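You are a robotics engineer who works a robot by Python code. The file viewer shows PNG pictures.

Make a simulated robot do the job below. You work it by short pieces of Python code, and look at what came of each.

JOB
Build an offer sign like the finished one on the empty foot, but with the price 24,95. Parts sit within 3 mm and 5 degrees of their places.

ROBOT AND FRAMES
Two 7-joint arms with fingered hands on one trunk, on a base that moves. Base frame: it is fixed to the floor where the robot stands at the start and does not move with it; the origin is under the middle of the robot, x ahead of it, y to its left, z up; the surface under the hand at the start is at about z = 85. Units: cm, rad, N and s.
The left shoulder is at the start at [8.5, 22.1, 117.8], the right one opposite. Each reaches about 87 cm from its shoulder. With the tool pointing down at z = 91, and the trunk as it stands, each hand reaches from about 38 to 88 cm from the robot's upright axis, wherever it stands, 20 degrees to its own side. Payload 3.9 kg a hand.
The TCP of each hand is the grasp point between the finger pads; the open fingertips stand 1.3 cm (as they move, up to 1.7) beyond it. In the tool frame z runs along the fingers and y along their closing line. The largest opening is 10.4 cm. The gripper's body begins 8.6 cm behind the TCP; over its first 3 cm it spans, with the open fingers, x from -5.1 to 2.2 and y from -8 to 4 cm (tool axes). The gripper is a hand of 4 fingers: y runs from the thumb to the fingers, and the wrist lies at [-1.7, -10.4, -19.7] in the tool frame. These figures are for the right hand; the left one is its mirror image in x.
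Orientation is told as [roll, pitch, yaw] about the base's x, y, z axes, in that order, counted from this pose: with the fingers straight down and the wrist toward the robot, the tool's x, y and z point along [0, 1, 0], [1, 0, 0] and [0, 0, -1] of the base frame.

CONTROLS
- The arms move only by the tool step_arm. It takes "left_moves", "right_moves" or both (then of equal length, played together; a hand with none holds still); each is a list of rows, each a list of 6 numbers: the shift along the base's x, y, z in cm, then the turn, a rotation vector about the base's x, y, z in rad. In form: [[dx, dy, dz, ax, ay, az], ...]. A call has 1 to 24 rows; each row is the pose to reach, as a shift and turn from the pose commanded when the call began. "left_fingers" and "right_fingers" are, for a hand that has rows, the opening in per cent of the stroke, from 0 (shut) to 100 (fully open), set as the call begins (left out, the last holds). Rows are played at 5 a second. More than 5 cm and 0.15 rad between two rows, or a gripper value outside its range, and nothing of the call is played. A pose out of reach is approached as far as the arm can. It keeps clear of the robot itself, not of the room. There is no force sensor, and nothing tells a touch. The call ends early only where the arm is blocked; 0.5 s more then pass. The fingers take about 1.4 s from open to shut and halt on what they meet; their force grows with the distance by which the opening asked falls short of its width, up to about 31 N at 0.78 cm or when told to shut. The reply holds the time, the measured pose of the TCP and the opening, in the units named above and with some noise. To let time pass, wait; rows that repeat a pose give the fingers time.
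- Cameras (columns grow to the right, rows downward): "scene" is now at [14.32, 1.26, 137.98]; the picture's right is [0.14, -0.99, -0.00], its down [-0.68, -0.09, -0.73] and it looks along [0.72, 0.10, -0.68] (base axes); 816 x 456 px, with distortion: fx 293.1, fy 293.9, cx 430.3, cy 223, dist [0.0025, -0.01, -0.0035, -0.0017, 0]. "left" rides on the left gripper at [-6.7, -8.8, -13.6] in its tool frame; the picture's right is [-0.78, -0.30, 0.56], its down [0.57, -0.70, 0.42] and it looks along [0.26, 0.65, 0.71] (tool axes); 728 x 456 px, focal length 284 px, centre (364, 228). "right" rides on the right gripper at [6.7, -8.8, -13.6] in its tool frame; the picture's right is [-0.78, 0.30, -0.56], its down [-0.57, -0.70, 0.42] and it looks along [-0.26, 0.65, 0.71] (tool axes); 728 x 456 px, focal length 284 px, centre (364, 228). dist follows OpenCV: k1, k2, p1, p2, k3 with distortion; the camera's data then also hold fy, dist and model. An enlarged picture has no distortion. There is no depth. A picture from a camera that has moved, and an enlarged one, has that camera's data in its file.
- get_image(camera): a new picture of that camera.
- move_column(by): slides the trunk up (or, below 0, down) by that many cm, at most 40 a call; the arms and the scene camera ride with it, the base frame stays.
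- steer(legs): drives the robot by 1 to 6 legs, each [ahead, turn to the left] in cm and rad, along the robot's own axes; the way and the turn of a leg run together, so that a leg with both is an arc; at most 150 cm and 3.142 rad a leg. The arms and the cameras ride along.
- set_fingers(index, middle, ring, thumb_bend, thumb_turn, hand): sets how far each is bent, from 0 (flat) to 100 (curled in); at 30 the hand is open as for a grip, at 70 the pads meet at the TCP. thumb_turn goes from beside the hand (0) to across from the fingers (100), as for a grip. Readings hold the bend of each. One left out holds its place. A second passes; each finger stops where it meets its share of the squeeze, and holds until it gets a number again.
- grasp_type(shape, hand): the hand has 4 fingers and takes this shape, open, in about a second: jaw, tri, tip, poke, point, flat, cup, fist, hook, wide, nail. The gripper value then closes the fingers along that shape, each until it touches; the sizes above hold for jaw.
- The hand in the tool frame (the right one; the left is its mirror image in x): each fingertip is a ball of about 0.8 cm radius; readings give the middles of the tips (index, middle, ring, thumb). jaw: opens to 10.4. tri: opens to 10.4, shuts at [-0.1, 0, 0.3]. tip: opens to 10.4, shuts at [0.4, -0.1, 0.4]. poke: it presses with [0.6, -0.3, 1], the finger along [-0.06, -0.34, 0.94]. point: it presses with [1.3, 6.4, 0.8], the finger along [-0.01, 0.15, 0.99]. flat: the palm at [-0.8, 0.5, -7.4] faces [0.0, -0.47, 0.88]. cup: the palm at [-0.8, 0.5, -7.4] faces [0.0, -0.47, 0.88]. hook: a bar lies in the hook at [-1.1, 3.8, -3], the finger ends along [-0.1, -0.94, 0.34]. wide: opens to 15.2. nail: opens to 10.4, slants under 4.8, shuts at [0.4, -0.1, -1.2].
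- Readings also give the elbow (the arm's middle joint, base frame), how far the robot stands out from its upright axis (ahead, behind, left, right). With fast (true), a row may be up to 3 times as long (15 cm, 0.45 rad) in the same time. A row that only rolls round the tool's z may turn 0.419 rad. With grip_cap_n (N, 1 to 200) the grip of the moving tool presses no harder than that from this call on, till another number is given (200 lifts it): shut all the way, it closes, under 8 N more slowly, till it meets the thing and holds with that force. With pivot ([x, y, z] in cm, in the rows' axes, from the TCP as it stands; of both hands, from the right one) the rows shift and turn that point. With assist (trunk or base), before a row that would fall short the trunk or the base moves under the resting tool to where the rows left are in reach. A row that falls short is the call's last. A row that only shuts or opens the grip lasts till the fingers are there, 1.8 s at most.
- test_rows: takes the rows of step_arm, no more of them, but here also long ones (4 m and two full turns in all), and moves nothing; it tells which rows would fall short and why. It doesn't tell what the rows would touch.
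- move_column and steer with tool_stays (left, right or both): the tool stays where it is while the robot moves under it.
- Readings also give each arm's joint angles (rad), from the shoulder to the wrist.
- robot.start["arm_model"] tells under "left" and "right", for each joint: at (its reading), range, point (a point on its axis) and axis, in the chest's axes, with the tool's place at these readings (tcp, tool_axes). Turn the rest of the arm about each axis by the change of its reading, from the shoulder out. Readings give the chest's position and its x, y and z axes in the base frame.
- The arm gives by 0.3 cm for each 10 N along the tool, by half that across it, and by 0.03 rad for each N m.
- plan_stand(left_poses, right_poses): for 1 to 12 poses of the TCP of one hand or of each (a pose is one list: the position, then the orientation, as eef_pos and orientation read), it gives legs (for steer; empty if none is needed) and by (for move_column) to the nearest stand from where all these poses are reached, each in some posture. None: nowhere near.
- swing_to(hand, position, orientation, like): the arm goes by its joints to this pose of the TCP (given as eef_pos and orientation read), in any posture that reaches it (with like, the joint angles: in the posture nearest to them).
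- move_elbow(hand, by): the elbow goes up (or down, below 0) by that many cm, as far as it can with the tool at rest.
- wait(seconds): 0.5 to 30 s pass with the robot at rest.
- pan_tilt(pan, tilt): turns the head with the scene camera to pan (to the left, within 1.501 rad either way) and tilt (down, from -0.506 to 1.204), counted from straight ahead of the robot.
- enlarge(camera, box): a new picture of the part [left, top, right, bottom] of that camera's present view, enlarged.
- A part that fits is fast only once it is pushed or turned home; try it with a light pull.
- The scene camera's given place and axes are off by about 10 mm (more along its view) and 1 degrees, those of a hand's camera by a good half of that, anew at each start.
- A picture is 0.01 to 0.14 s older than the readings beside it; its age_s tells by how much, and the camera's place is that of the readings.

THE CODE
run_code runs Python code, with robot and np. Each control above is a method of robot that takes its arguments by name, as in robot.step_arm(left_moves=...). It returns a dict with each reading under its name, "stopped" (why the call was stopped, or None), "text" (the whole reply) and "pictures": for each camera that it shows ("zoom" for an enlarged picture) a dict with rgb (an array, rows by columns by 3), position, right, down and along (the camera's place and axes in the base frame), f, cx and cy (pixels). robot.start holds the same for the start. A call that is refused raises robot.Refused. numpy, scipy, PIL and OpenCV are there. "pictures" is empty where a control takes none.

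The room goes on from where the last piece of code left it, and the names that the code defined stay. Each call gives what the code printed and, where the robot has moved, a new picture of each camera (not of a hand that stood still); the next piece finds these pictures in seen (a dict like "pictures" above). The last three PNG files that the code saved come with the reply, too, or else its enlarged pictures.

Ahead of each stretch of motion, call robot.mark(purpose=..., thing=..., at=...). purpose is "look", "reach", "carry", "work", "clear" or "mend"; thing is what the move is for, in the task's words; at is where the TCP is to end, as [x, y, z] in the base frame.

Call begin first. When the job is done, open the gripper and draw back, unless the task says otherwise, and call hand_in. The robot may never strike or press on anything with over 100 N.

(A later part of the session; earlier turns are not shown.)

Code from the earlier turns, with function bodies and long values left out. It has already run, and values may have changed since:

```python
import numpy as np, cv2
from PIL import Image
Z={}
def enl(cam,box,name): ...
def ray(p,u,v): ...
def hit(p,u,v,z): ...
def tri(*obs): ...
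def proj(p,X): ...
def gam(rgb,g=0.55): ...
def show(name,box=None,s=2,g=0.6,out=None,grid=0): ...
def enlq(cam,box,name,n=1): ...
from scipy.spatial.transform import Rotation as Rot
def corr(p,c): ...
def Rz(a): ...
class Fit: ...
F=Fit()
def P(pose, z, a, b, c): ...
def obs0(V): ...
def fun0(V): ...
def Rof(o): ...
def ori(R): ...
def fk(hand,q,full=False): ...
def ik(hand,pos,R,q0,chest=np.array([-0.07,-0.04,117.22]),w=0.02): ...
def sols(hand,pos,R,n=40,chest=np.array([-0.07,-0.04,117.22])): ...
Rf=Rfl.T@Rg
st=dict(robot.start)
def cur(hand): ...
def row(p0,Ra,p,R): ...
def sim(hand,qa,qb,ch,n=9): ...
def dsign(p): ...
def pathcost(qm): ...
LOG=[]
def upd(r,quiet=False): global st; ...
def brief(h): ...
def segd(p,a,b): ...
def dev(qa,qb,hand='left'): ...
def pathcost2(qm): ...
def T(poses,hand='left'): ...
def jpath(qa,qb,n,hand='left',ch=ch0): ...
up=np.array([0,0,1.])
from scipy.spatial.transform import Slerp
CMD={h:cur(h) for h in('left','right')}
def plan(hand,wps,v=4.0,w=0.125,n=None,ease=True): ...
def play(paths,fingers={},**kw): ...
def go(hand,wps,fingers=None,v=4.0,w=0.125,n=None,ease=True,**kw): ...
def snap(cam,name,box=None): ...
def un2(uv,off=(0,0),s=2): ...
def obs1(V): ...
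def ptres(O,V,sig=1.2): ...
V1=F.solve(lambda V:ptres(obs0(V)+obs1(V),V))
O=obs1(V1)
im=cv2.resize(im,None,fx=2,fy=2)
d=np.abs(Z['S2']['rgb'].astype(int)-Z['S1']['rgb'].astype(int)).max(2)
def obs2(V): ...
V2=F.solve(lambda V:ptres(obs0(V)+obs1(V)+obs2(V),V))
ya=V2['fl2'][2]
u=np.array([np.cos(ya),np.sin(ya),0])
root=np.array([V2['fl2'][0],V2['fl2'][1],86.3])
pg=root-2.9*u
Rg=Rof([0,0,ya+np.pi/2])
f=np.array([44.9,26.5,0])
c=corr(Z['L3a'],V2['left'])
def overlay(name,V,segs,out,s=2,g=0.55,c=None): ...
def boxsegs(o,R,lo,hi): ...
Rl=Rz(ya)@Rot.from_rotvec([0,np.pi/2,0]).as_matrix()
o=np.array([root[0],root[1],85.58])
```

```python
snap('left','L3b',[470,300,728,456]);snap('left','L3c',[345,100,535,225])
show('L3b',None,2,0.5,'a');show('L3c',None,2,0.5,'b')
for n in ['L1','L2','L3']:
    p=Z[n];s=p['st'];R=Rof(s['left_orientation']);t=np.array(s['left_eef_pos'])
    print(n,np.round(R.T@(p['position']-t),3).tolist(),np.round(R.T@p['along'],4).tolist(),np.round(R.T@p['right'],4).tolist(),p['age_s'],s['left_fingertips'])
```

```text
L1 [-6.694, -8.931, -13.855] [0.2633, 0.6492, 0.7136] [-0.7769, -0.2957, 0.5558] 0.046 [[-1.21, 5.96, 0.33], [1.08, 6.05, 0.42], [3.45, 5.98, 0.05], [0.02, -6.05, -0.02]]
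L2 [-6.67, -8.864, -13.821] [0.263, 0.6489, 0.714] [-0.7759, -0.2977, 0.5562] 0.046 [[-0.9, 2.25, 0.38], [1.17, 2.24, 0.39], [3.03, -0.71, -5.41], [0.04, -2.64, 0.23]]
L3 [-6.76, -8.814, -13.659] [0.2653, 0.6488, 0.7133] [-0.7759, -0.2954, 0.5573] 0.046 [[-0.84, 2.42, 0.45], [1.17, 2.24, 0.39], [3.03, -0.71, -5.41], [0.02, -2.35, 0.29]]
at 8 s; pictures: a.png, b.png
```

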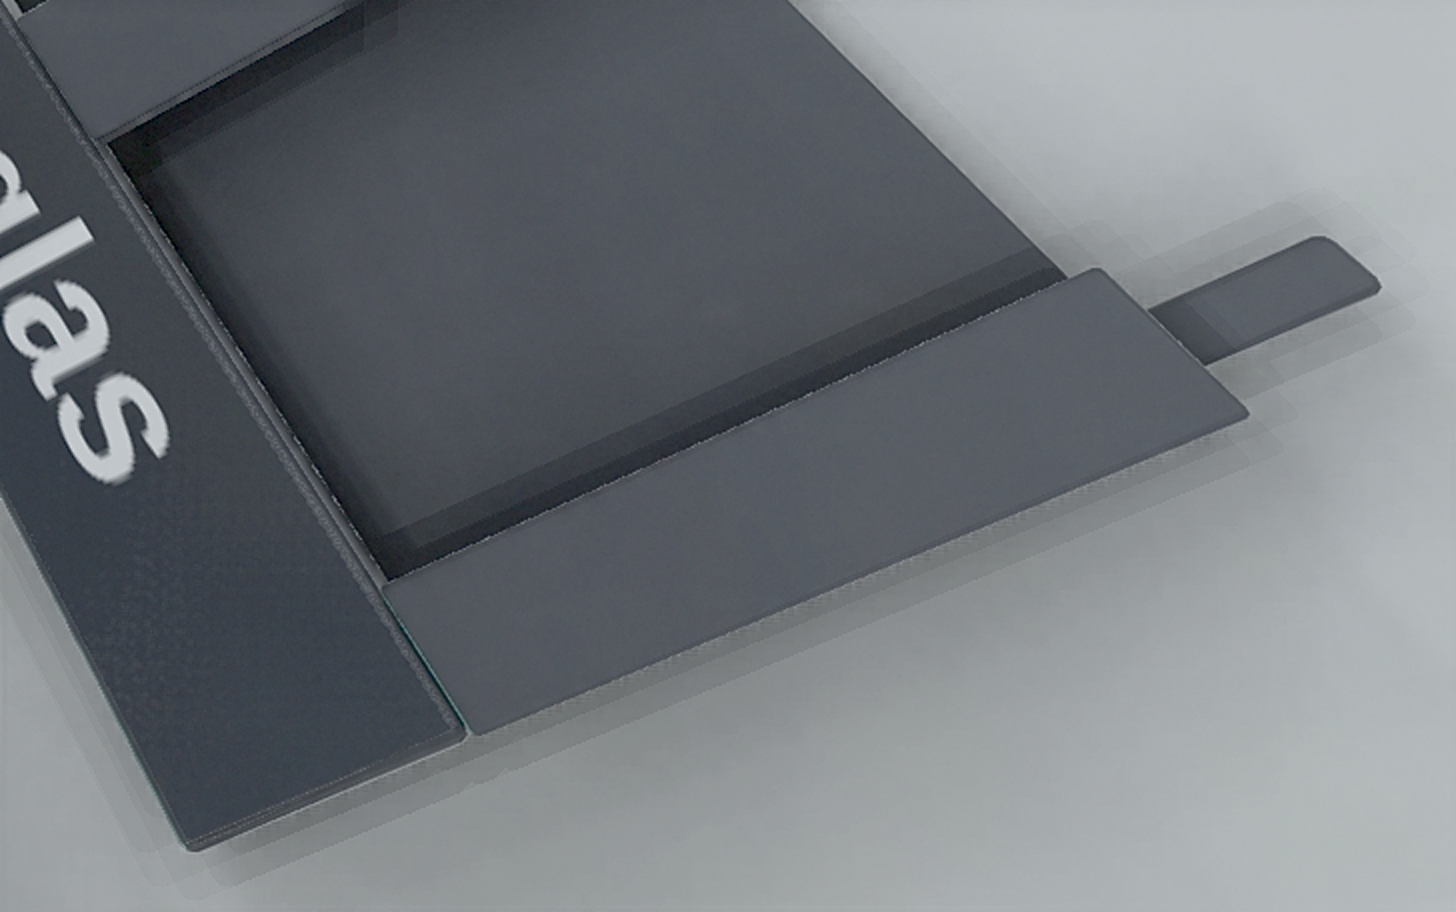

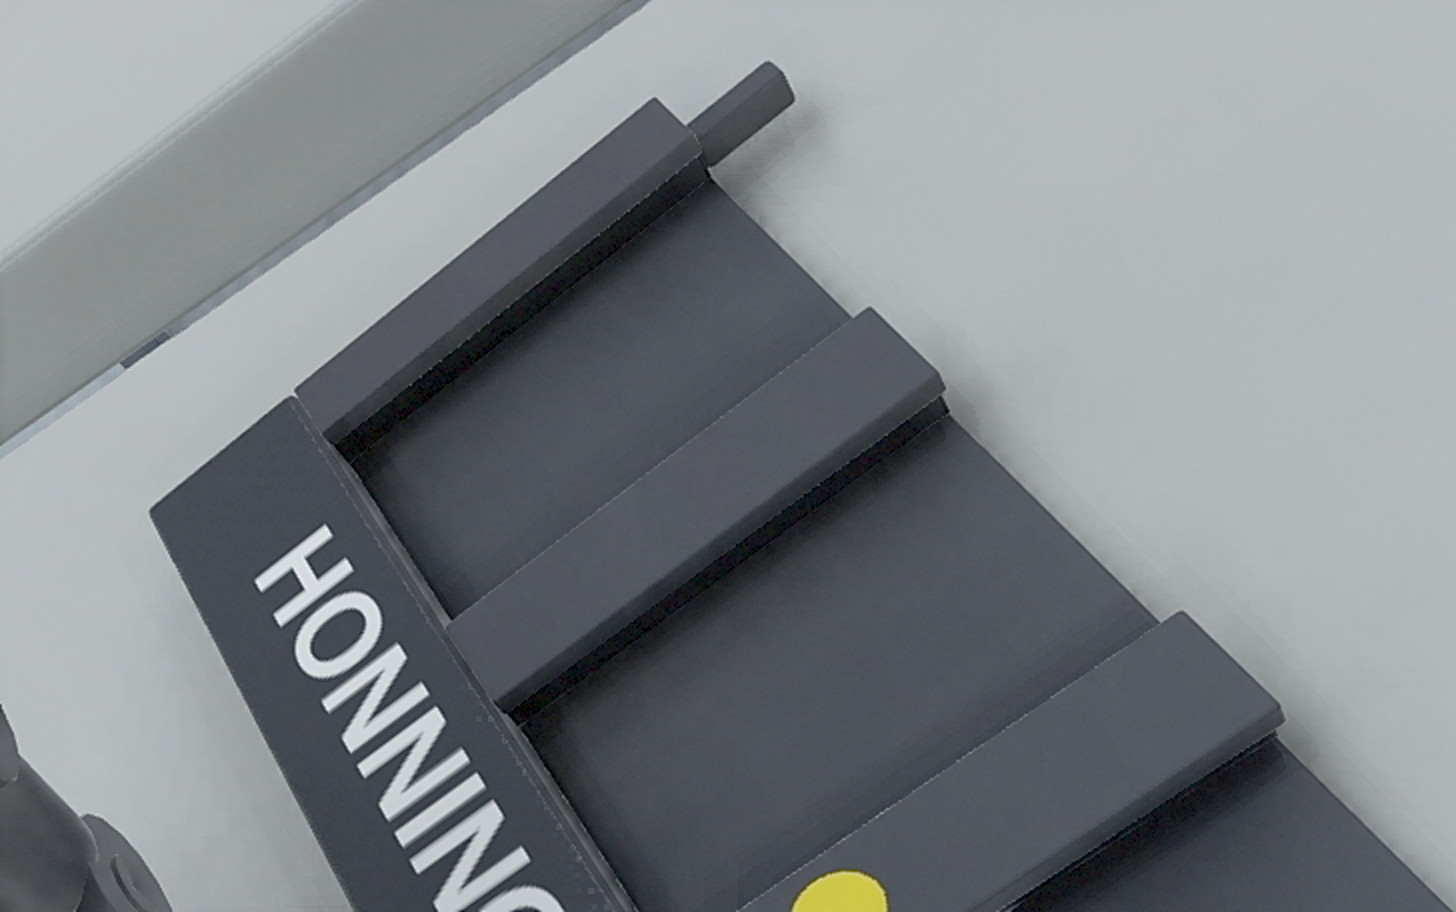

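```python
for n in Z:
    Z[n]['stop']={'L1':'sL1','L2':'sL2','L3':'sL3','S2':'sS2'}.get(n[:2])
for n in ['footL','signL']: Z[n]['stop']='sL0'
for n in ['headerR','rackR']: Z[n]['stop']='sR0'
for s_ in ['sL0','sR0','sL1','sL2','sL3','sS2']: F.add(s_,[0]*6,[.06,.06,.06,.0012,.0012,.0012])
def camof(n,V):
    p=Z[n];c=V[p['cam']]
    if p.get('stop') in V: c=c+V[p['stop']]
    return corr(p,c)
def ptres(O,V,sig=1.2):
    C={};r=[]
    for X,n,uv in O:
        if n not in C: C[n]=camof(n,V)
        r.append((proj(C[n],X)[0]-uv)/sig)
    return r
F.add('fl3',F.v['fl2'])
def obs3(V):
    Tf,Hb,Hf,pp,wp,wo,sw,Ls=V['fdim'];W=V['hdim'][0];zt=V['zt'];cm=V['fpt'];O=[]
    for key,lst in [('fl3',lambda f:[(f(-W/2,Hf),'L3b',(1249,414)),(f(-W/2+wo,Hf),'L3b',(1098,267)),(f(-W/2,Hb),'L3b',(465,733)),(f(-W/2,0),'L3b',(188,846)),
        (f(W/2,0),'L3c',(149,511)),(f(W/2,Hb),'L3c',(293,395)),(f(W/2,Hf),'L3c',(654,96)),(f(W/2-wo,Hf),'L3c',(699,140)),(f(pp+wp/2,Hf),'L3c',(871,307)),(f(pp-wp/2,Hf),'L3c',(941,375)),(f(wp/2,Hf),'L3c',(1183,610)),(f(-wp/2,Hf),'L3c',(1281,706)),
        (f(cm[0],cm[1]),'L3a',(860,326)),(f(cm[2],cm[3]),'L3a',(781,384)),(f(sw/2,0),'L3a',(682,412)),(f(-sw/2,0),'L3a',(724,490))]),
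        ('fl2',lambda f:[(f(W/2,0),'L2b',(287,434)),(f(W/2,Hb),'L2b',(391,341)),(f(W/2,Hf),'L2b',(654,105)),(f(pp+wp/2,Hf),'L2b',(771,250)),(f(wp/2,Hf),'L2b',(926,445)),(f(-pp+wp/2,Hf),'L2b',(1131,704)),(f(cm[0],cm[1]),'L2b',(603,724)),(f(cm[2],cm[3]),'L2b',(528,789))])]:
        Rl=Rz(V[key][2])@Rot.from_rotvec([0,np.pi/2,0]).as_matrix();o=np.array([V[key][0],V[key][1],zt+Tf/2])
        O+=lst(lambda b,c,a=-Tf/2:o+Rl@np.array([a,b,c]))
    return [(X,n,un2(uv)) for X,n,uv in O]
V3=F.solve(lambda V:ptres(obs0(V)+obs1(V)+obs2(V)+obs3(V),V))
for n,tt,uv in [('L3a',[-0.84,2.42,0.45],(490,384)),('L3a',[1.17,2.24,.39],(380,468))]:
    c=camof(n,V3);p,R=cur('left');print(proj(c,p+R@tt)*2,uv, 0.8*c['f']*2/np.linalg.norm(p+R@tt-c['position']))
```

```text
scene [-0.277, 0.037, -0.237, 0.022, 0.006, -0.004] +- [0.243, 0.279, 0.329, 0.003, 0.003, 0.003]
left [0.289, 0.211, -0.406, -0.003, 0.002, 0.002] +- [0.191, 0.17, 0.265, 0.003, 0.003, 0.003]
right [0.732, 0.077, 0.523, 0.007, 0.006, 0.003] +- [0.308, 0.234, 0.306, 0.004, 0.004, 0.004]
zt 85.027 +- 0.326
hd [83.315, -15.497, 0.43] +- [0.259, 0.226, 0.005]
hdim [20.611, 4.397, 1.182] +- [0.087, 0.038, 0.035]
sg [66.884, 5.499, 0.11] +- [0.178, 0.139, 0.005]
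sgz [12.785, 20.108] +- [0.108, 0.092]
rk [62.001, -13.748, 0.266] +- [0.241, 0.198, 0.005]
rkd [4.127, 6.602, 10.93, 7.468, 6.923, 0.026] +- [0.033, 0.042, 0.147, 0.161, 0.06, 0.034]
ft [44.91, 26.466, 0.001] +- [0.099, 0.144, 0.007]
ftd [1.441, 2.802, 4.928] +- [0.019, 0.027, 0.186]
fl [69.553, 45.265, 0.432] +- [0.117, 0.104, 0.004]
fdim [1.16, 2.229, 7.443, 4.987, 1.269, 0.952, 1.32, 11.613] +- [0.034, 0.019, 0.035, 0.023, 0.016, 0.011, 0.026, 0.085]
fpt [0.278, 2.474, 0.23, 1.235] +- [0.018, 0.022, 0.019, 0.02]
fl2 [63.476, 51.714, 0.427] +- [0.133, 0.118, 0.005]
sL0 [0.02, 0.027, 0.019, -0.001, -0.0, 0.001] +- [0.06, 0.061, 0.06, 0.001, 0.001, 0.001]
sR0 [0.015, 0.002, 0.006, 0.0, 0.0, 0.0] +- [0.06, 0.06, 0.06, 0.001, 0.001, 0.001]
sL1 [0.006, -0.001, 0.005, -0.0, 0.0, -0.0] +- [0.052, 0.054, 0.048, 0.001, 0.001, 0.001]
sL2 [0.001, -0.006, -0.005, 0.0, 0.0, -0.0] +- [0.053, 0.055, 0.051, 0.001, 0.001, 0.001]
sL3 [-0.018, -0.014, -0.024, 0.0, 0.0, -0.0] +- [0.056, 0.058, 0.053, 0.001, 0.001, 0.001]
sS2 [0.002, 0.007, -0.0, -0.0, 0.0, -0.0] +- [0.056, 0.054, 0.059, 0.001, 0.001, 0.001]
fl3 [63.256, 52.168, 0.428] +- [0.13, 0.12, 0.005]
rms 0.8861336237124154
[[468.84 387.73]] (490, 384) 59.278495385006444
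[[357.25 477.23]] (380, 468) 57.560607885345014
at 8 s; pictures: none, as the robot has not moved
```

```python
ya=V3['fl3'][2];u=np.array([np.cos(ya),np.sin(ya),0])
root=np.array([V3['fl3'][0],V3['fl3'][1],86.2]);pg=root-2.9*u;Rg=Rof([0,0,ya+np.pi/2])
robot.mark(purpose='reach',thing='sign frame (by its stem)',at=[float(a) for a in pg])
r=go('left',[(pg+0.9*up,Rg),(pg,Rg)],n=4);print(st['left_fingertips'])
snap('left','L4pre')
r=go('left',[(pg,Rg)],fingers=0,n=1);print(st['left_fingertips'],st['left_bend'])
snap('left','L4');snap('left','L4a',[300,220,500,370]);show('L4a',None,2,0.5,'a')
```

```text
left err [-0.04  0.08  0.13] [-0.002, 0.0, -0.003]
left [60.58, 51.05, 86.33] [0.001, 0.002, 1.995] gap 3.1 q [0.92, 0.998, -1.009, 1.129, 0.888, -1.791, 2.262] elbow [28.55, 41.57, 110.31] chest [0.05, 0.0, 117.32] t 9.3
[[-0.84, 2.42, 0.45], [1.17, 2.24, 0.39], [3.03, -0.71, -5.41], [0.02, -2.35, 0.29]]
left err [-0.05  0.09  0.08] [-0.0, 0.001, -0.003]
left [60.57, 51.06, 86.28] [0.001, 0.0, 1.995] gap 0.78 q [0.92, 0.998, -1.009, 1.129, 0.888, -1.789, 2.262] elbow [28.55, 41.57, 110.31] chest [0.05, -0.01, 117.31] t 11.2
[[-0.82, 1.24, 0.46], [1.08, 1.21, 0.25], [3.05, -0.63, -6.05], [0.03, -1.09, 0.19]] [68.0, 67.0, 99.0, 67.0, 100.0]
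at 11 s; pictures: scene, left, a.png
```

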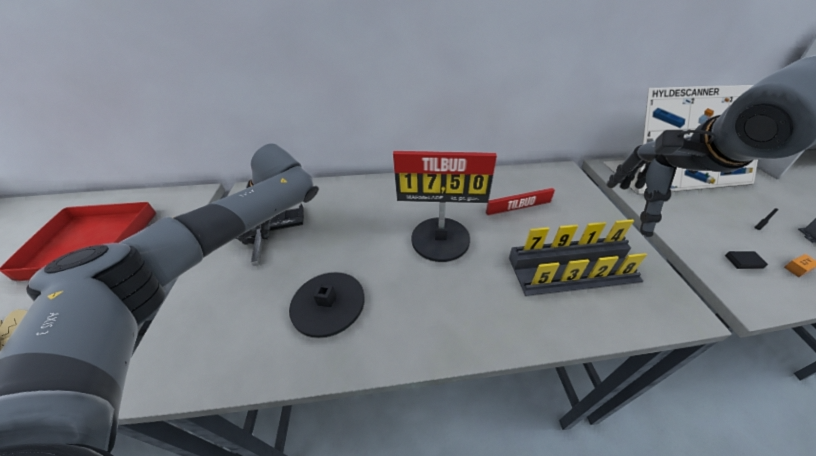

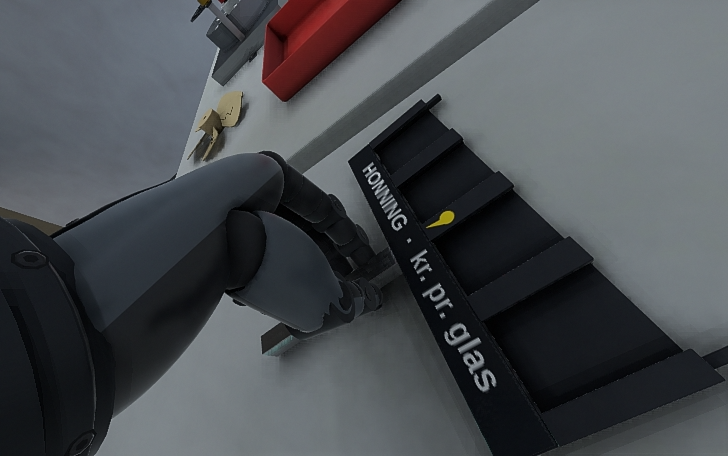

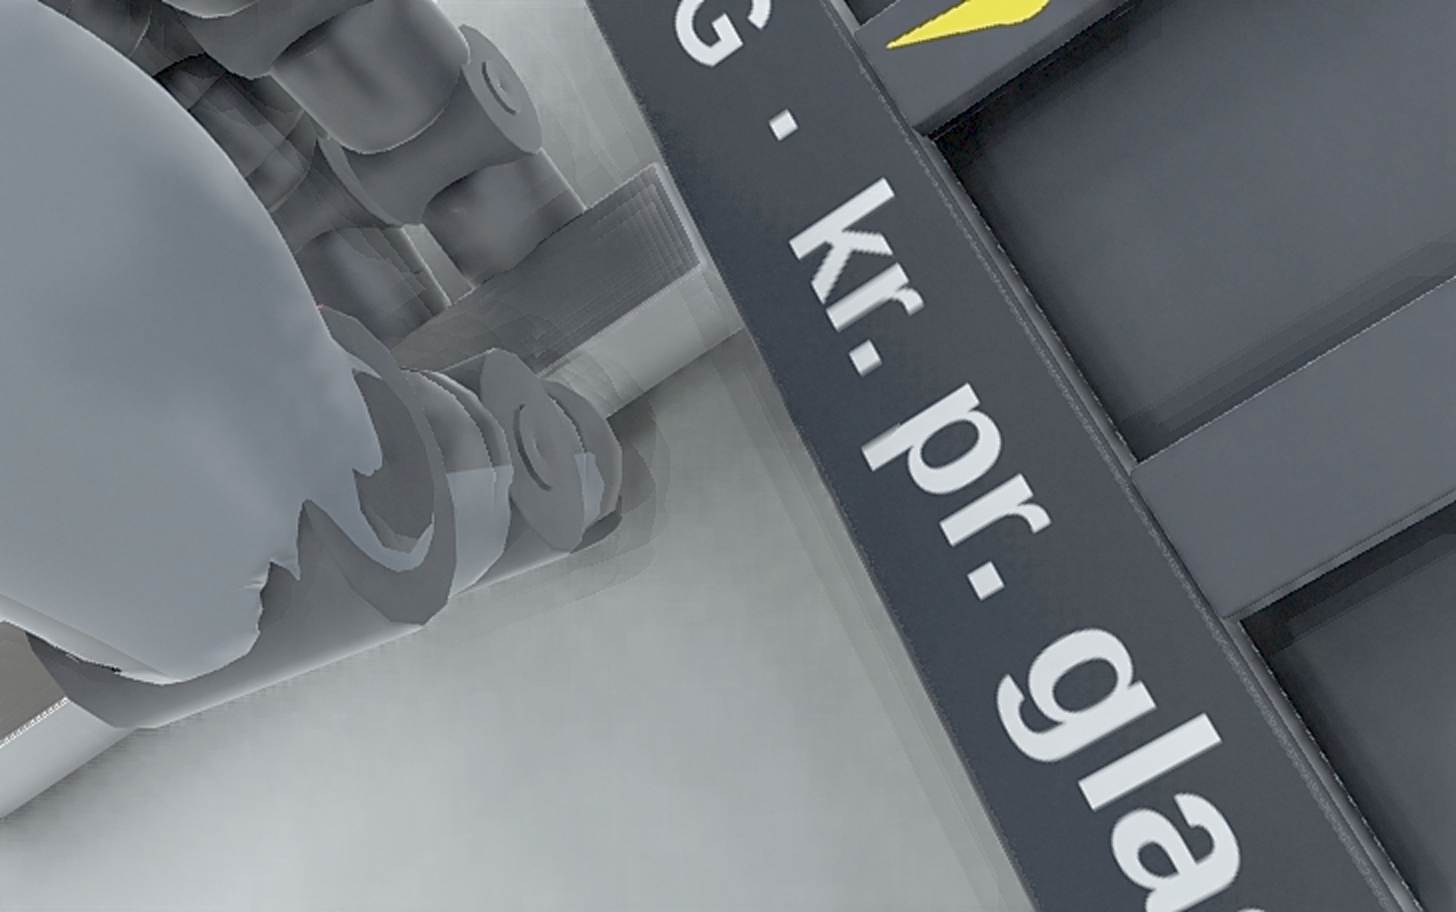

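```python
from scipy.ndimage import map_coordinates, gaussian_filter
def prep(p):
    if 'f32' not in p:
        a=(p['rgb'].astype(np.float32)/255)**0.6*255
        p['f32']=np.stack([gaussian_filter(a[...,k],0.7) for k in range(3)],-1)
    return p['f32']
def findedge(p,c,A,B,search=5,step=10,minc=4,mask=None,sign=0):
    # returns pixel points found on the image edge near the projected 3D segment A-B
    im=prep(p);H,W=im.shape[:2]
    if min((A-c['position'])@c['along'],(B-c['position'])@c['along'])<1: return np.zeros((0,2))
    a,b=proj(c,np.array([A,B]));L=np.linalg.norm(b-a)
    if L<3: return np.zeros((0,2))
    t=(b-a)/L;nr=np.array([-t[1],t[0]]);n=int(np.clip(L/step,2,60));out=[]
    ss=np.arange(-search-1,search+1.01,0.25);hw=min(4,L/n/2);tt=np.linspace(-hw,hw,7)
    for k in (np.arange(n)+.5)/n:
        m=a+k*(b-a)
        if not(search+5<m[0]<W-search-6 and search+5<m[1]<H-search-6): continue
        if mask is not None and mask(m): continue
        g=m+ss[:,None,None]*nr+tt[None,:,None]*t
        pr=np.stack([map_coordinates(im[...,j],[g[...,1],g[...,0]],order=1).mean(1) for j in range(3)],-1)
        dv=(pr[8:]-pr[:-8]);d=np.linalg.norm(dv,axis=1)/np.sqrt(3);sc=ss[4:-4]
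        if sign: d=d*(dv.sum(1)*sign>0)
        i=np.argmax(d*np.exp(-0.5*(sc/(search*1.0))**2))
        lo=max(0,i-3);i=lo+np.argmax(d[lo:i+4])
        if d[i]<minc or i<2 or i>len(d)-3: continue
        w=np.maximum(d[max(0,i-6):i+7]-0.6*d[i],0);out.append(m+nr*(w@sc[max(0,i-6):i+7])/w.sum())
    return np.array(out).reshape(-1,2)
def lineres(c,A,B,pts):
    a,b=proj(c,np.array([A,B]));t=(b-a)/np.linalg.norm(b-a);return (pts-a)@np.array([-t[1],t[0]])
def edgefit(F,segfun,ptfun=None,searches=(8,4,2.5),sig=0.5,verbose=True,extra=None):
    # segfun(V) -> list of (picture, A, B)
    for it,sr in enumerate(searches):
        V={k:(v if len(v)>1 else v[0]) for k,v in F.v.items()}
        S=segfun(V);C={};E=[]
        for s in S:
            n=s[0]
            if n not in C: C[n]=camof(n,V)
            E.append(findedge(Z[n],C[n],s[1],s[2],sr,mask=Z[n].get('mask'),sign=s[3] if len(s)>3 else 0))
        def fun(V):
            C={};r=[]
            for s,e in zip(segfun(V),E):
                if len(e)==0: continue
                n=s[0]
                if n not in C: C[n]=camof(n,V)
                r.append(lineres(C[n],s[1],s[2],e)/(sig*max(1,np.sqrt(len(e)/3))))
            if ptfun: r+=ptres(ptfun(V),V)
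            if extra: r+=extra(V)
            return r
        V=F.solve(fun,loss='cauchy' if it else 'soft_l1',verbose=verbose and it==len(searches)-1)
    F.E=E;F.S=segfun(V)
    return V
def showfit(F,V,name,out,s=2,g=0.55):
    c=camof(name,V);im=cv2.resize(gam(Z[name]['rgb'],g),None,fx=s,fy=s,interpolation=cv2.INTER_CUBIC)
    for sg,e in zip(F.S,F.E):
        if sg[0]!=name: continue
        if min((sg[1]-c['position'])@c['along'],(sg[2]-c['position'])@c['along'])<1: continue
        q=np.clip(((proj(c,np.array([sg[1],sg[2]]))+.5)*s-.5)*16,-1e6,1e6)
        cv2.line(im,tuple(int(v) for v in q[0]),tuple(int(v) for v in q[1]),(0,255,0),1,cv2.LINE_AA,4)
        for x in e: cv2.circle(im,tuple(int(v) for v in ((x+.5)*s-.5)*16),24,(255,0,0),-1,cv2.LINE_AA,4)
    Image.fromarray(im).save(out+'.png')
snap('left','L4t',[235,300,335,380]);show('L4t',None,2,0.6,'a')
snap('left','L4b',[330,80,560,250]);snap('left','L4c',[450,270,728,456])
show('L4pre',[300,200,460,340],7,0.5,'b')
```

```text
at 11 s; pictures: a.png, b.png
```

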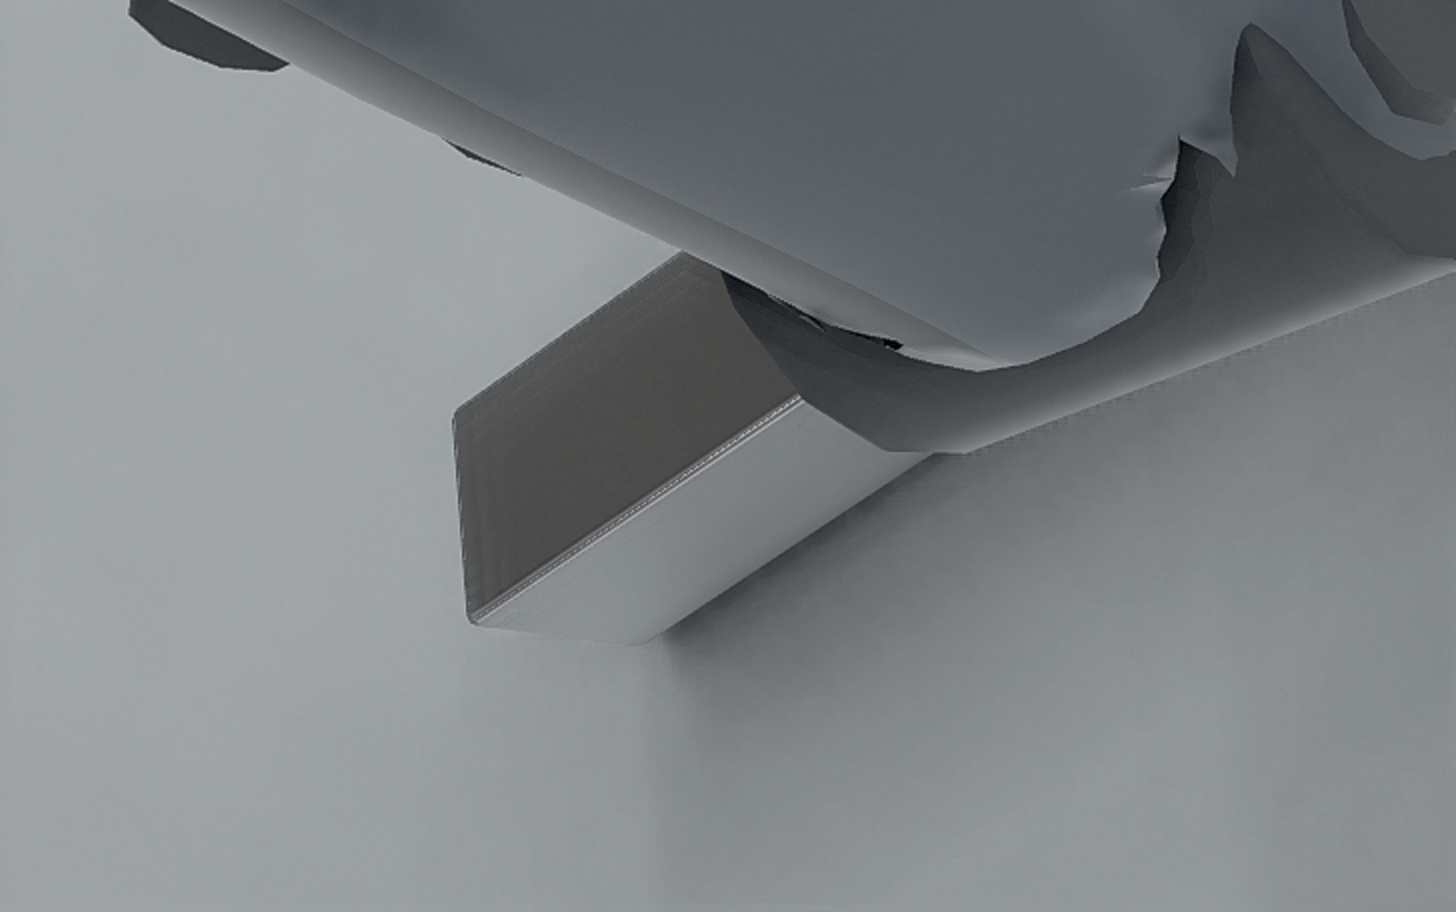

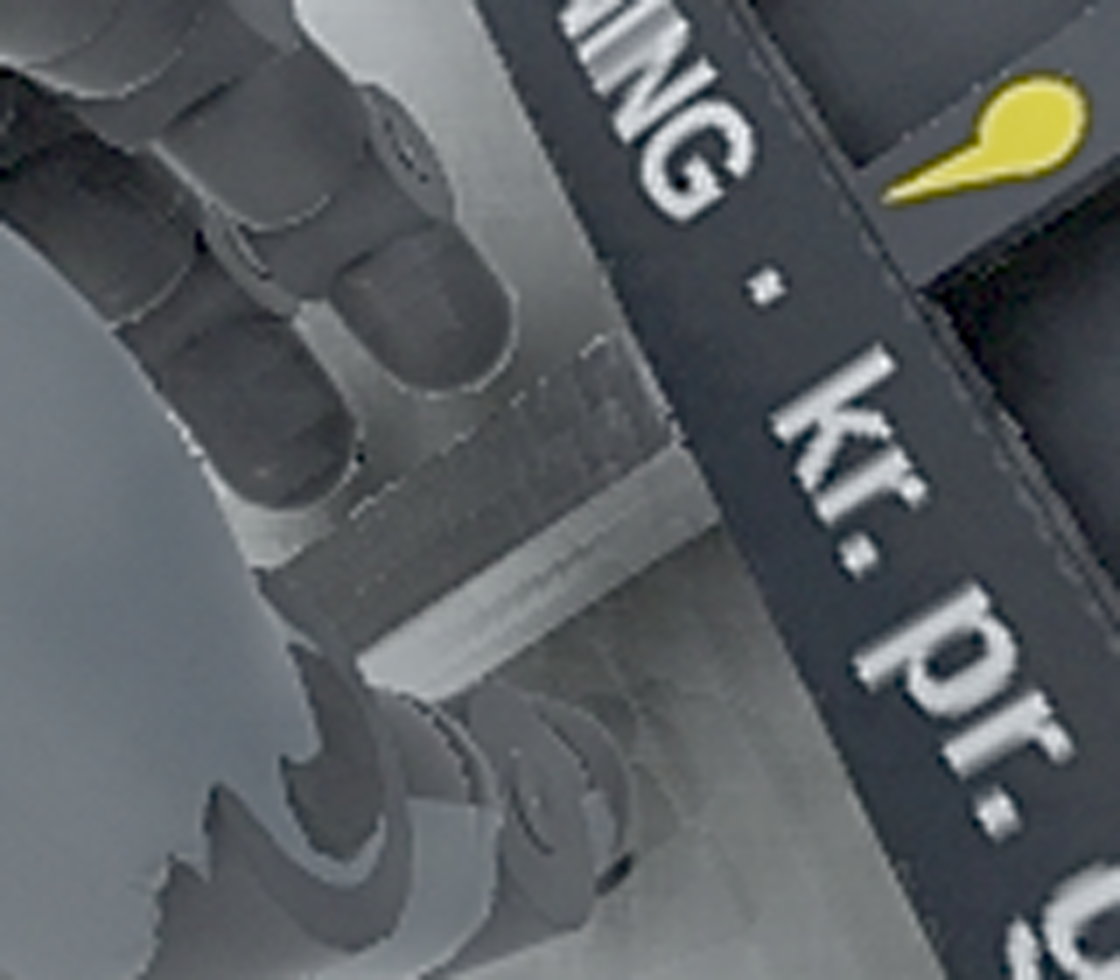

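```python
def pose6(x,Rb): return np.array(x[:3]),Rot.from_rotvec(x[3:6]).as_matrix()@Rb
def frame_front(V,o,R):
    Tf,Hb,Hf,pp,wp,wo,sw,Ls=V['fdim'];W=V['W']
    f=lambda b,c,a=-Tf/2:o+R@np.array([a,b,c])
    E=[(f(W/2-.2,0),f(3,0)),(f(-1.5,0),f(-W/2+.2,0)),(f(W/2,.2),f(W/2,Hf-.2))]
    for b0,b1 in[(W/2,W/2-wo),(pp+wp/2,pp-wp/2),(wp/2,-wp/2),(-pp+wp/2,-pp-wp/2),(-W/2+wo,-W/2)]:
        E.append((f(b0-.15,Hf),f(b1+.15,Hf)))
    E.append((f(-W/2,Hb+.3),f(-W/2,Hf-.2)))
    return E,f
def stem_edges(V,o,R):
    Tf,Hb,Hf,pp,wp,wo,sw,Ls=V['fdim'];sd=V['sd']
    g=lambda a,b,c:o+R@np.array([a*sd/2,b*sw/2,c])
    return g,Ls
def hand_frame_segs(V,key,Rb,pre):
    o,R=pose6(V[key],Rb);E,f=frame_front(V,o,R);g,Ls=stem_edges(V,o,R)
    S=[(pre+n,a,b) for n in 'bc' for a,b in E]
    S+=[(pre+'a',*E[0]),(pre+'a',*E[1])]
    S+=[(pre+'a',g(-1,1,-.2),g(-1,1,-1.2)),(pre+'a',g(-1,-1,-.2),g(-1,-1,-2.0)),(pre+'a',g(1,-1,-.8),g(1,-1,-2.0))]
    S+=[(pre+'t',g(-1,1,-Ls+.2),g(-1,1,-Ls+1.9)),(pre+'t',g(-1,-1,-Ls+.2),g(-1,-1,-Ls+2.4)),(pre+'t',g(1,-1,-Ls+.4),g(1,-1,-Ls+2.4)),(pre+'t',g(-1,.8,-Ls),g(-1,-.8,-Ls))]
    return S
Rl=Rz(ya)@Rot.from_rotvec([0,np.pi/2,0]).as_matrix()
G=Fit();G.add('left',V3['left'],1e-4);G.add('fdim',V3['fdim'],[.03,.02,.005,.03,.02,.02,.05,.1]);G.add('W',20.6,.005);G.add('sd',1.2,.1);G.add('p',[root[0],root[1],85.6,0,0,0]);G.add('fpt',V3['fpt'],.02)
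def pts4(V):
    o,R=pose6(V['p'],Rl);E,f=frame_front(V,o,R);g,Ls=stem_edges(V,o,R);cm=V['fpt'];W=V['W'];Hf=V['fdim'][2]
    return [(f(cm[0],cm[1]),'L4a',un2((886,48))),(f(cm[2],cm[3]),'L4a',un2((783,125))),(g(-1,1,0),'L4a',un2((655,162))),(g(-1,-1,0),'L4a',un2((703,264))),(g(-1,1,-Ls),'L4t',un2((452,414))),(g(-1,-1,-Ls),'L4t',un2((470,626))),(g(1,-1,-Ls),'L4t',un2((645,646))),(f(W/2,0),'L4',(348,160)),(f(W/2,Hf),'L4',(420,100)),(f(-W/2,Hf),'L4',(724,380))]
G.solve(lambda V:ptres(pts4(V),V),verbose=False)
V4=edgefit(G,lambda V:hand_frame_segs(V,'p',Rl,'L4'),pts4,searches=(5,3))
showfit(G,V4,'L4a','a');showfit(G,V4,'L4b','b');showfit(G,V4,'L4t','c')
p,R=cur('left');o,Rr=pose6(V4['p'],Rl);print('in tool',R.T@(o-p),R.T@Rr)
```

```text
left [0.289, 0.211, -0.406, -0.003, 0.002, 0.002] +- [0.0, 0.0, 0.0, 0.0, 0.0, 0.0]
fdim [1.093, 2.229, 7.439, 4.987, 1.269, 0.952, 1.303, 11.42] +- [0.034, 0.02, 0.005, 0.03, 0.02, 0.02, 0.006, 0.015]
W 20.601 +- 0.005
sd 1.399 +- 0.009
p [63.325, 52.213, 85.602, 0.0, 0.004, 0.006] +- [0.004, 0.005, 0.012, 0.001, 0.001, 0.0]
fpt [0.276, 2.473, 0.228, 1.236] +- [0.016, 0.015, 0.017, 0.015]
rms 0.6741103185720536
in tool [-2.99 -0.08  0.67] [[ 0.    0.01 -1.  ]
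 [ 0.    1.    0.01]
 [ 1.   -0.    0.  ]]
at 11 s; pictures: a.png, b.png, c.png
```

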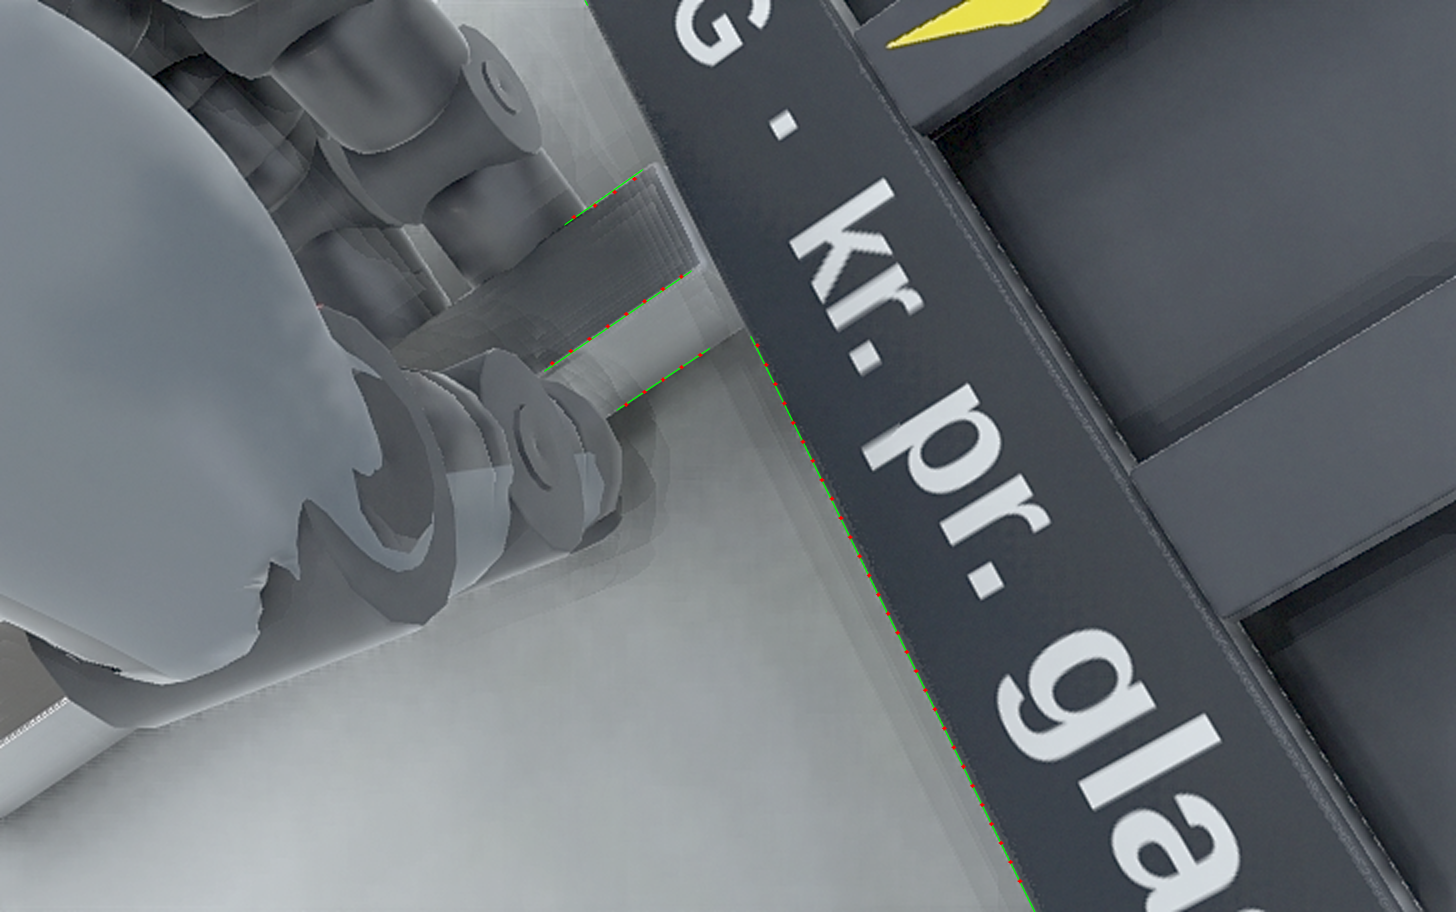

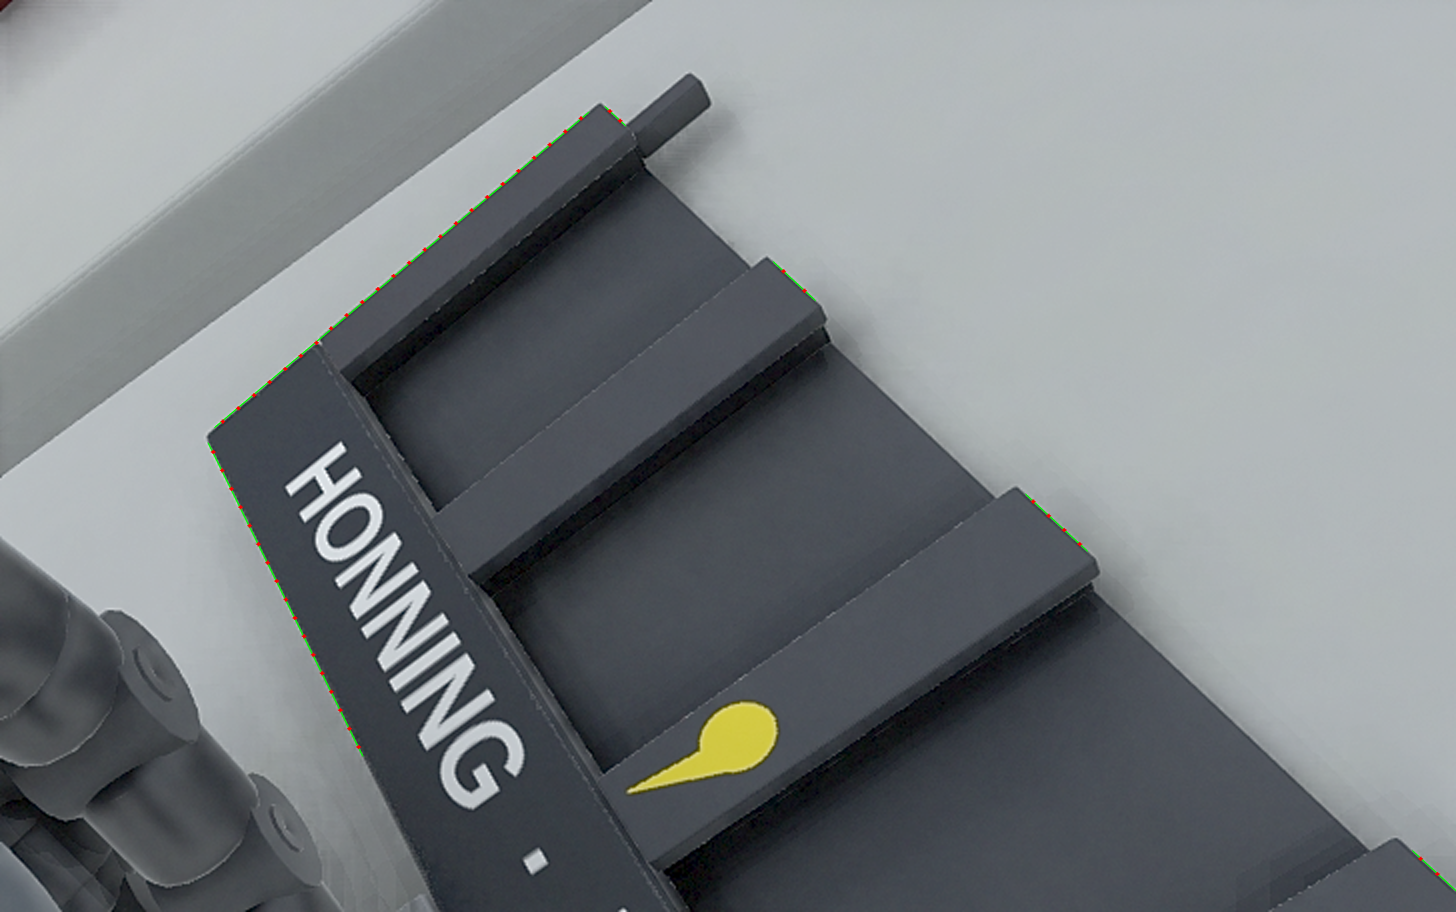

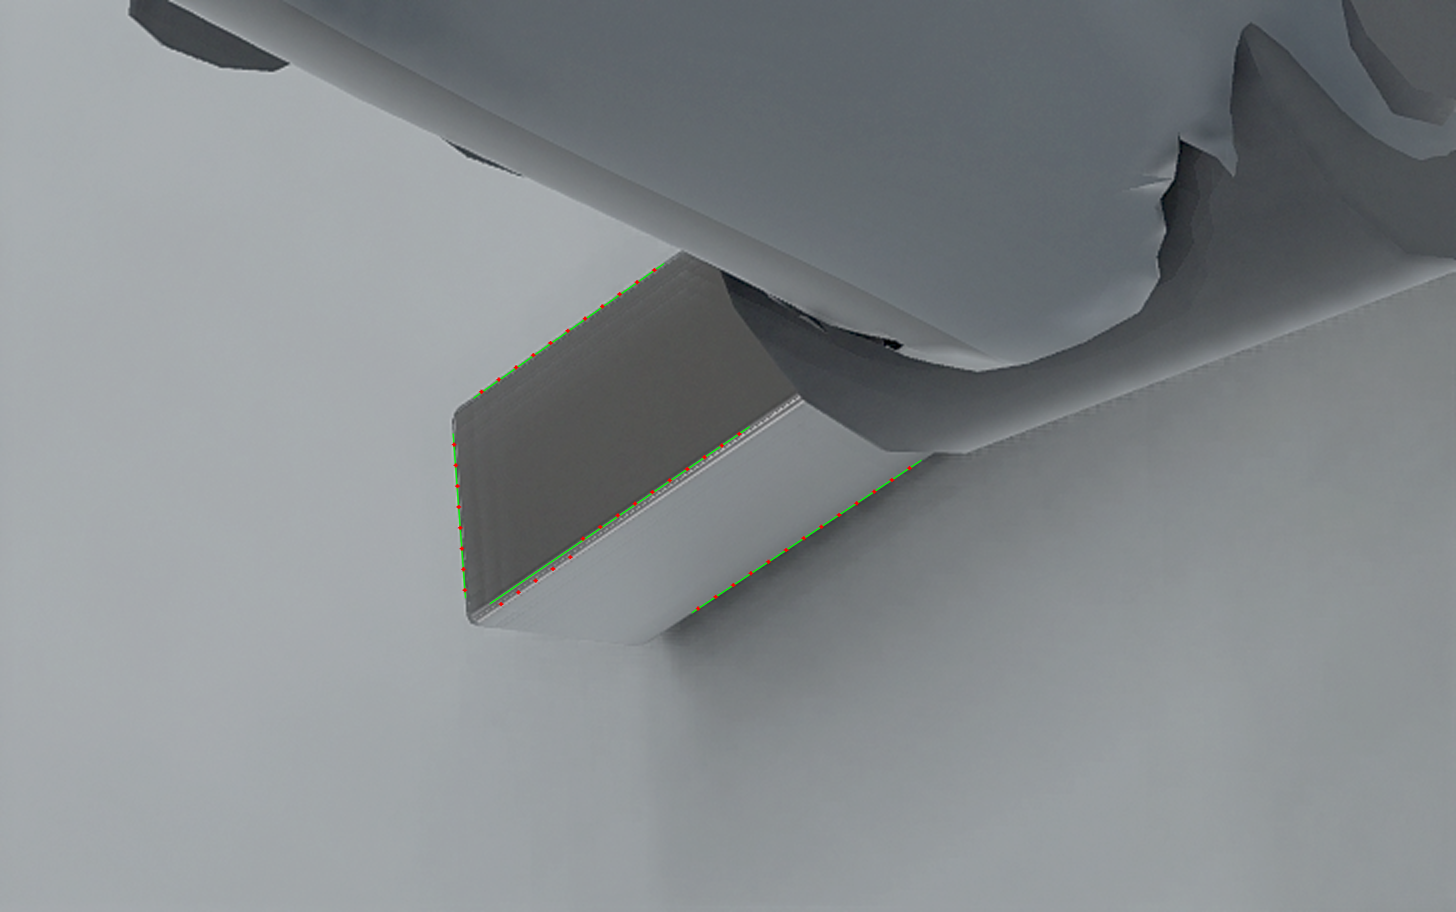

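```python
robot.mark(purpose='carry',thing='sign frame to the empty foot',at=[44.9,26.5,94.8])
r=go('left',[(pg+4*up,Rg)],n=5);print(st['left_fingertips'],st['left_bend'])
def snapframe(pre):
    snap('left',pre);snap('left',pre+'a',[300,220,500,370]);snap('left',pre+'t',[235,300,335,380]);snap('left',pre+'b',[330,80,560,250]);snap('left',pre+'c',[450,270,728,456])
snapframe('L5')
a=Z['L4']['rgb'];b=Z['L5']['rgb']
Image.fromarray(cv2.resize(gam(((a.astype(int)+b)//2).astype(np.uint8)),None,fx=2,fy=2)).save('a.png')
```

```text
left err [ 0.01 -0.06  0.12] [-0.003, 0.002, -0.003]
left [60.63, 50.91, 90.32] [0.003, 0.002, 1.995] gap 0.77 q [0.962, 1.052, -0.995, 1.192, 0.922, -1.859, 2.251] elbow [28.29, 43.0, 112.31] chest [0.06, 0.03, 117.29] t 12.6
[[-0.82, 1.24, 0.46], [1.08, 1.21, 0.25], [3.03, -0.58, -6.39], [0.03, -1.09, 0.19]] [67.0, 68.0, 100.0, 67.0, 100.0]
at 13 s; pictures: scene, left, a.png
```

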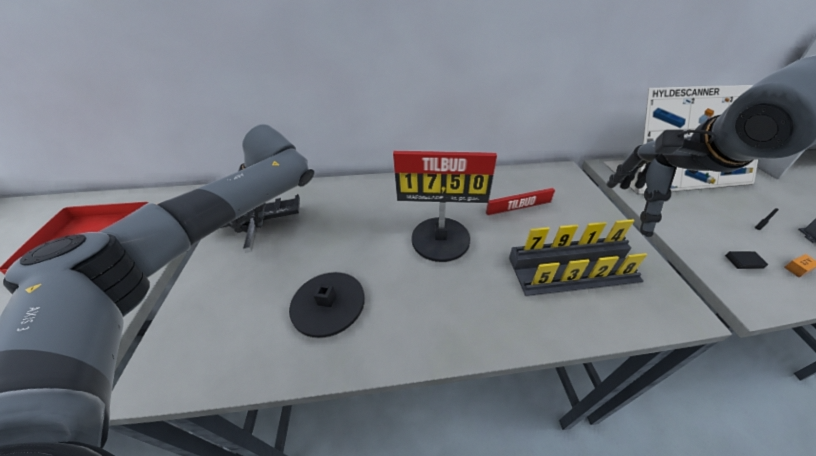

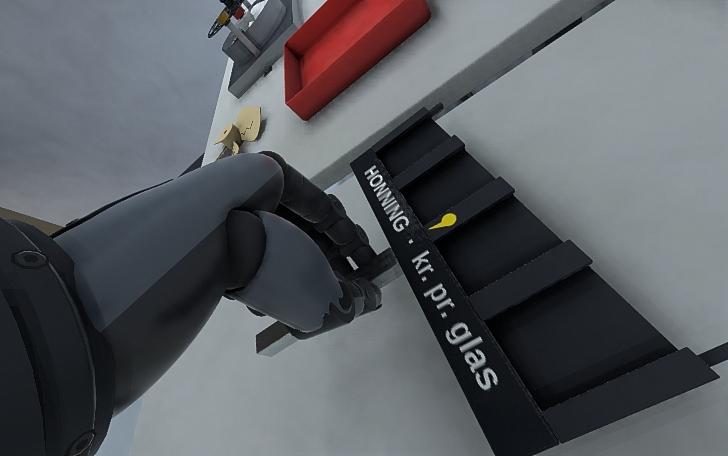

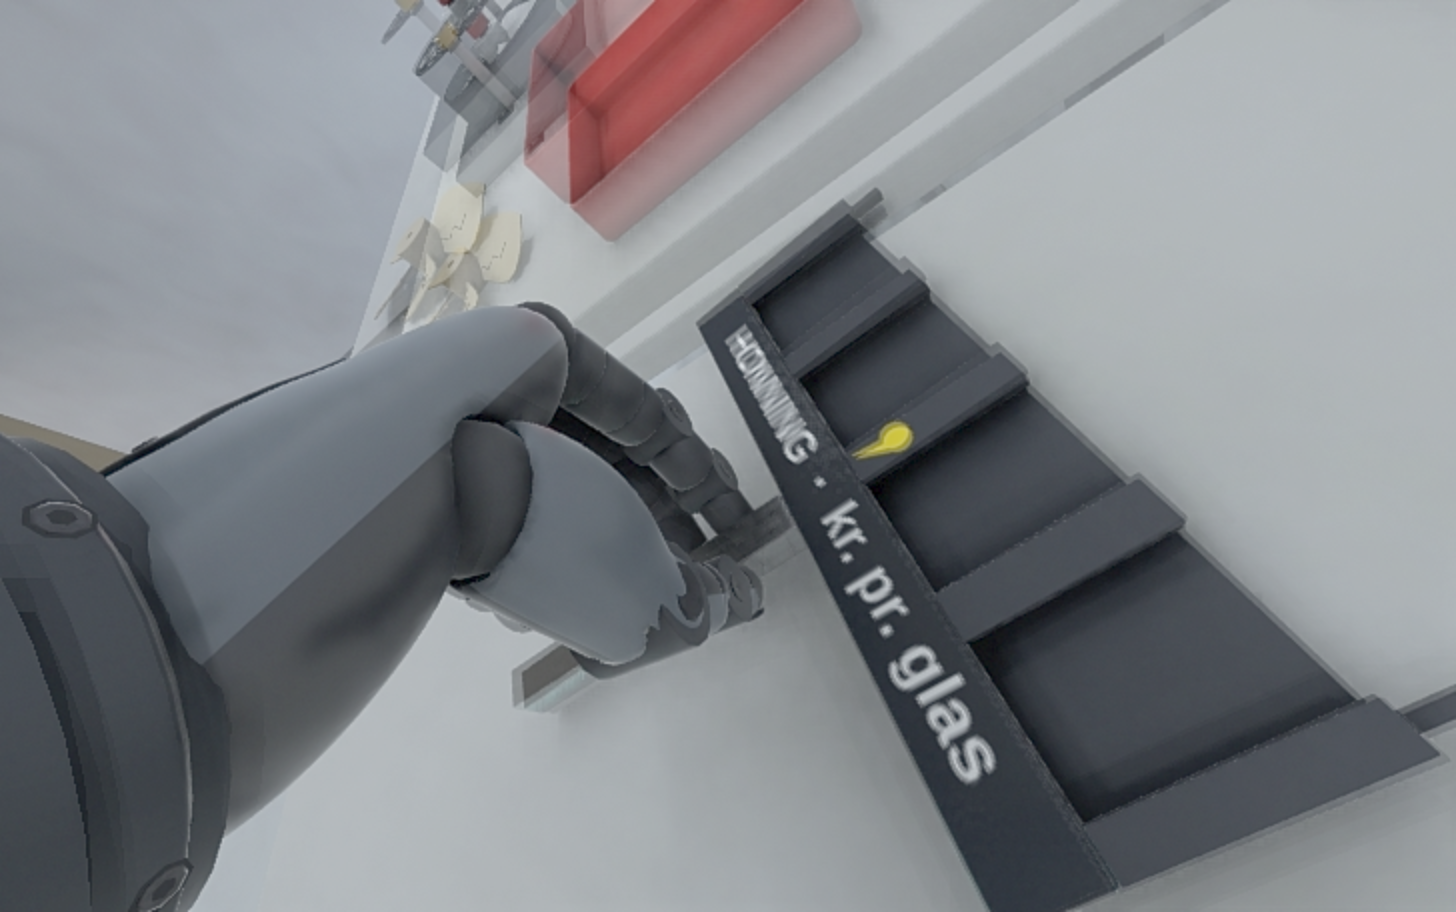

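```python
Rf=Rl.T@Rg
f=np.array([44.3,26.5,0])
Rmid=Slerp([0,1],Rot.from_matrix([Rg,Rf]))(0.45).as_matrix()
wps=[(np.array([55.5,41,101.5]),Rmid),(f+107*up,Rf)]
pt=plan('left',wps,v=3.0,w=0.1);print(len(pt))
rr=robot.test_rows(left_moves=[row(*CMD['left'],p,R) for p,R in pt]+[row(*CMD['left'],f+101*up,Rf)]);print(rr['text'])
if 'every row' in rr['text']:
    r=play({'left':pt});print(st['left_fingertips'])
```

```text
19
every row is in reach
left fingertips at the last pose, as now bent (base frame): [[44.7, 27.7, 101.9], [44.6, 27.7, 100.0], [37.9, 26.0, 98.1], [44.5, 25.3, 101.0]]
left err [ 0.03 -0.09  0.13] [0.002, 0.006, 0.0]
left [44.33, 26.41, 107.13] [-1.565, -0.002, 1.571] gap 0.77 q [-0.138, 0.866, -0.689, 2.478, -1.049, -1.646, 2.991] elbow [5.32, 43.33, 97.2] chest [0.13, -0.08, 117.11] t 17.0
[[-0.82, 1.24, 0.46], [1.08, 1.21, 0.25], [3.03, -0.58, -6.39], [0.12, -1.2, 0.19]]
at 17 s; pictures: scene, left
```

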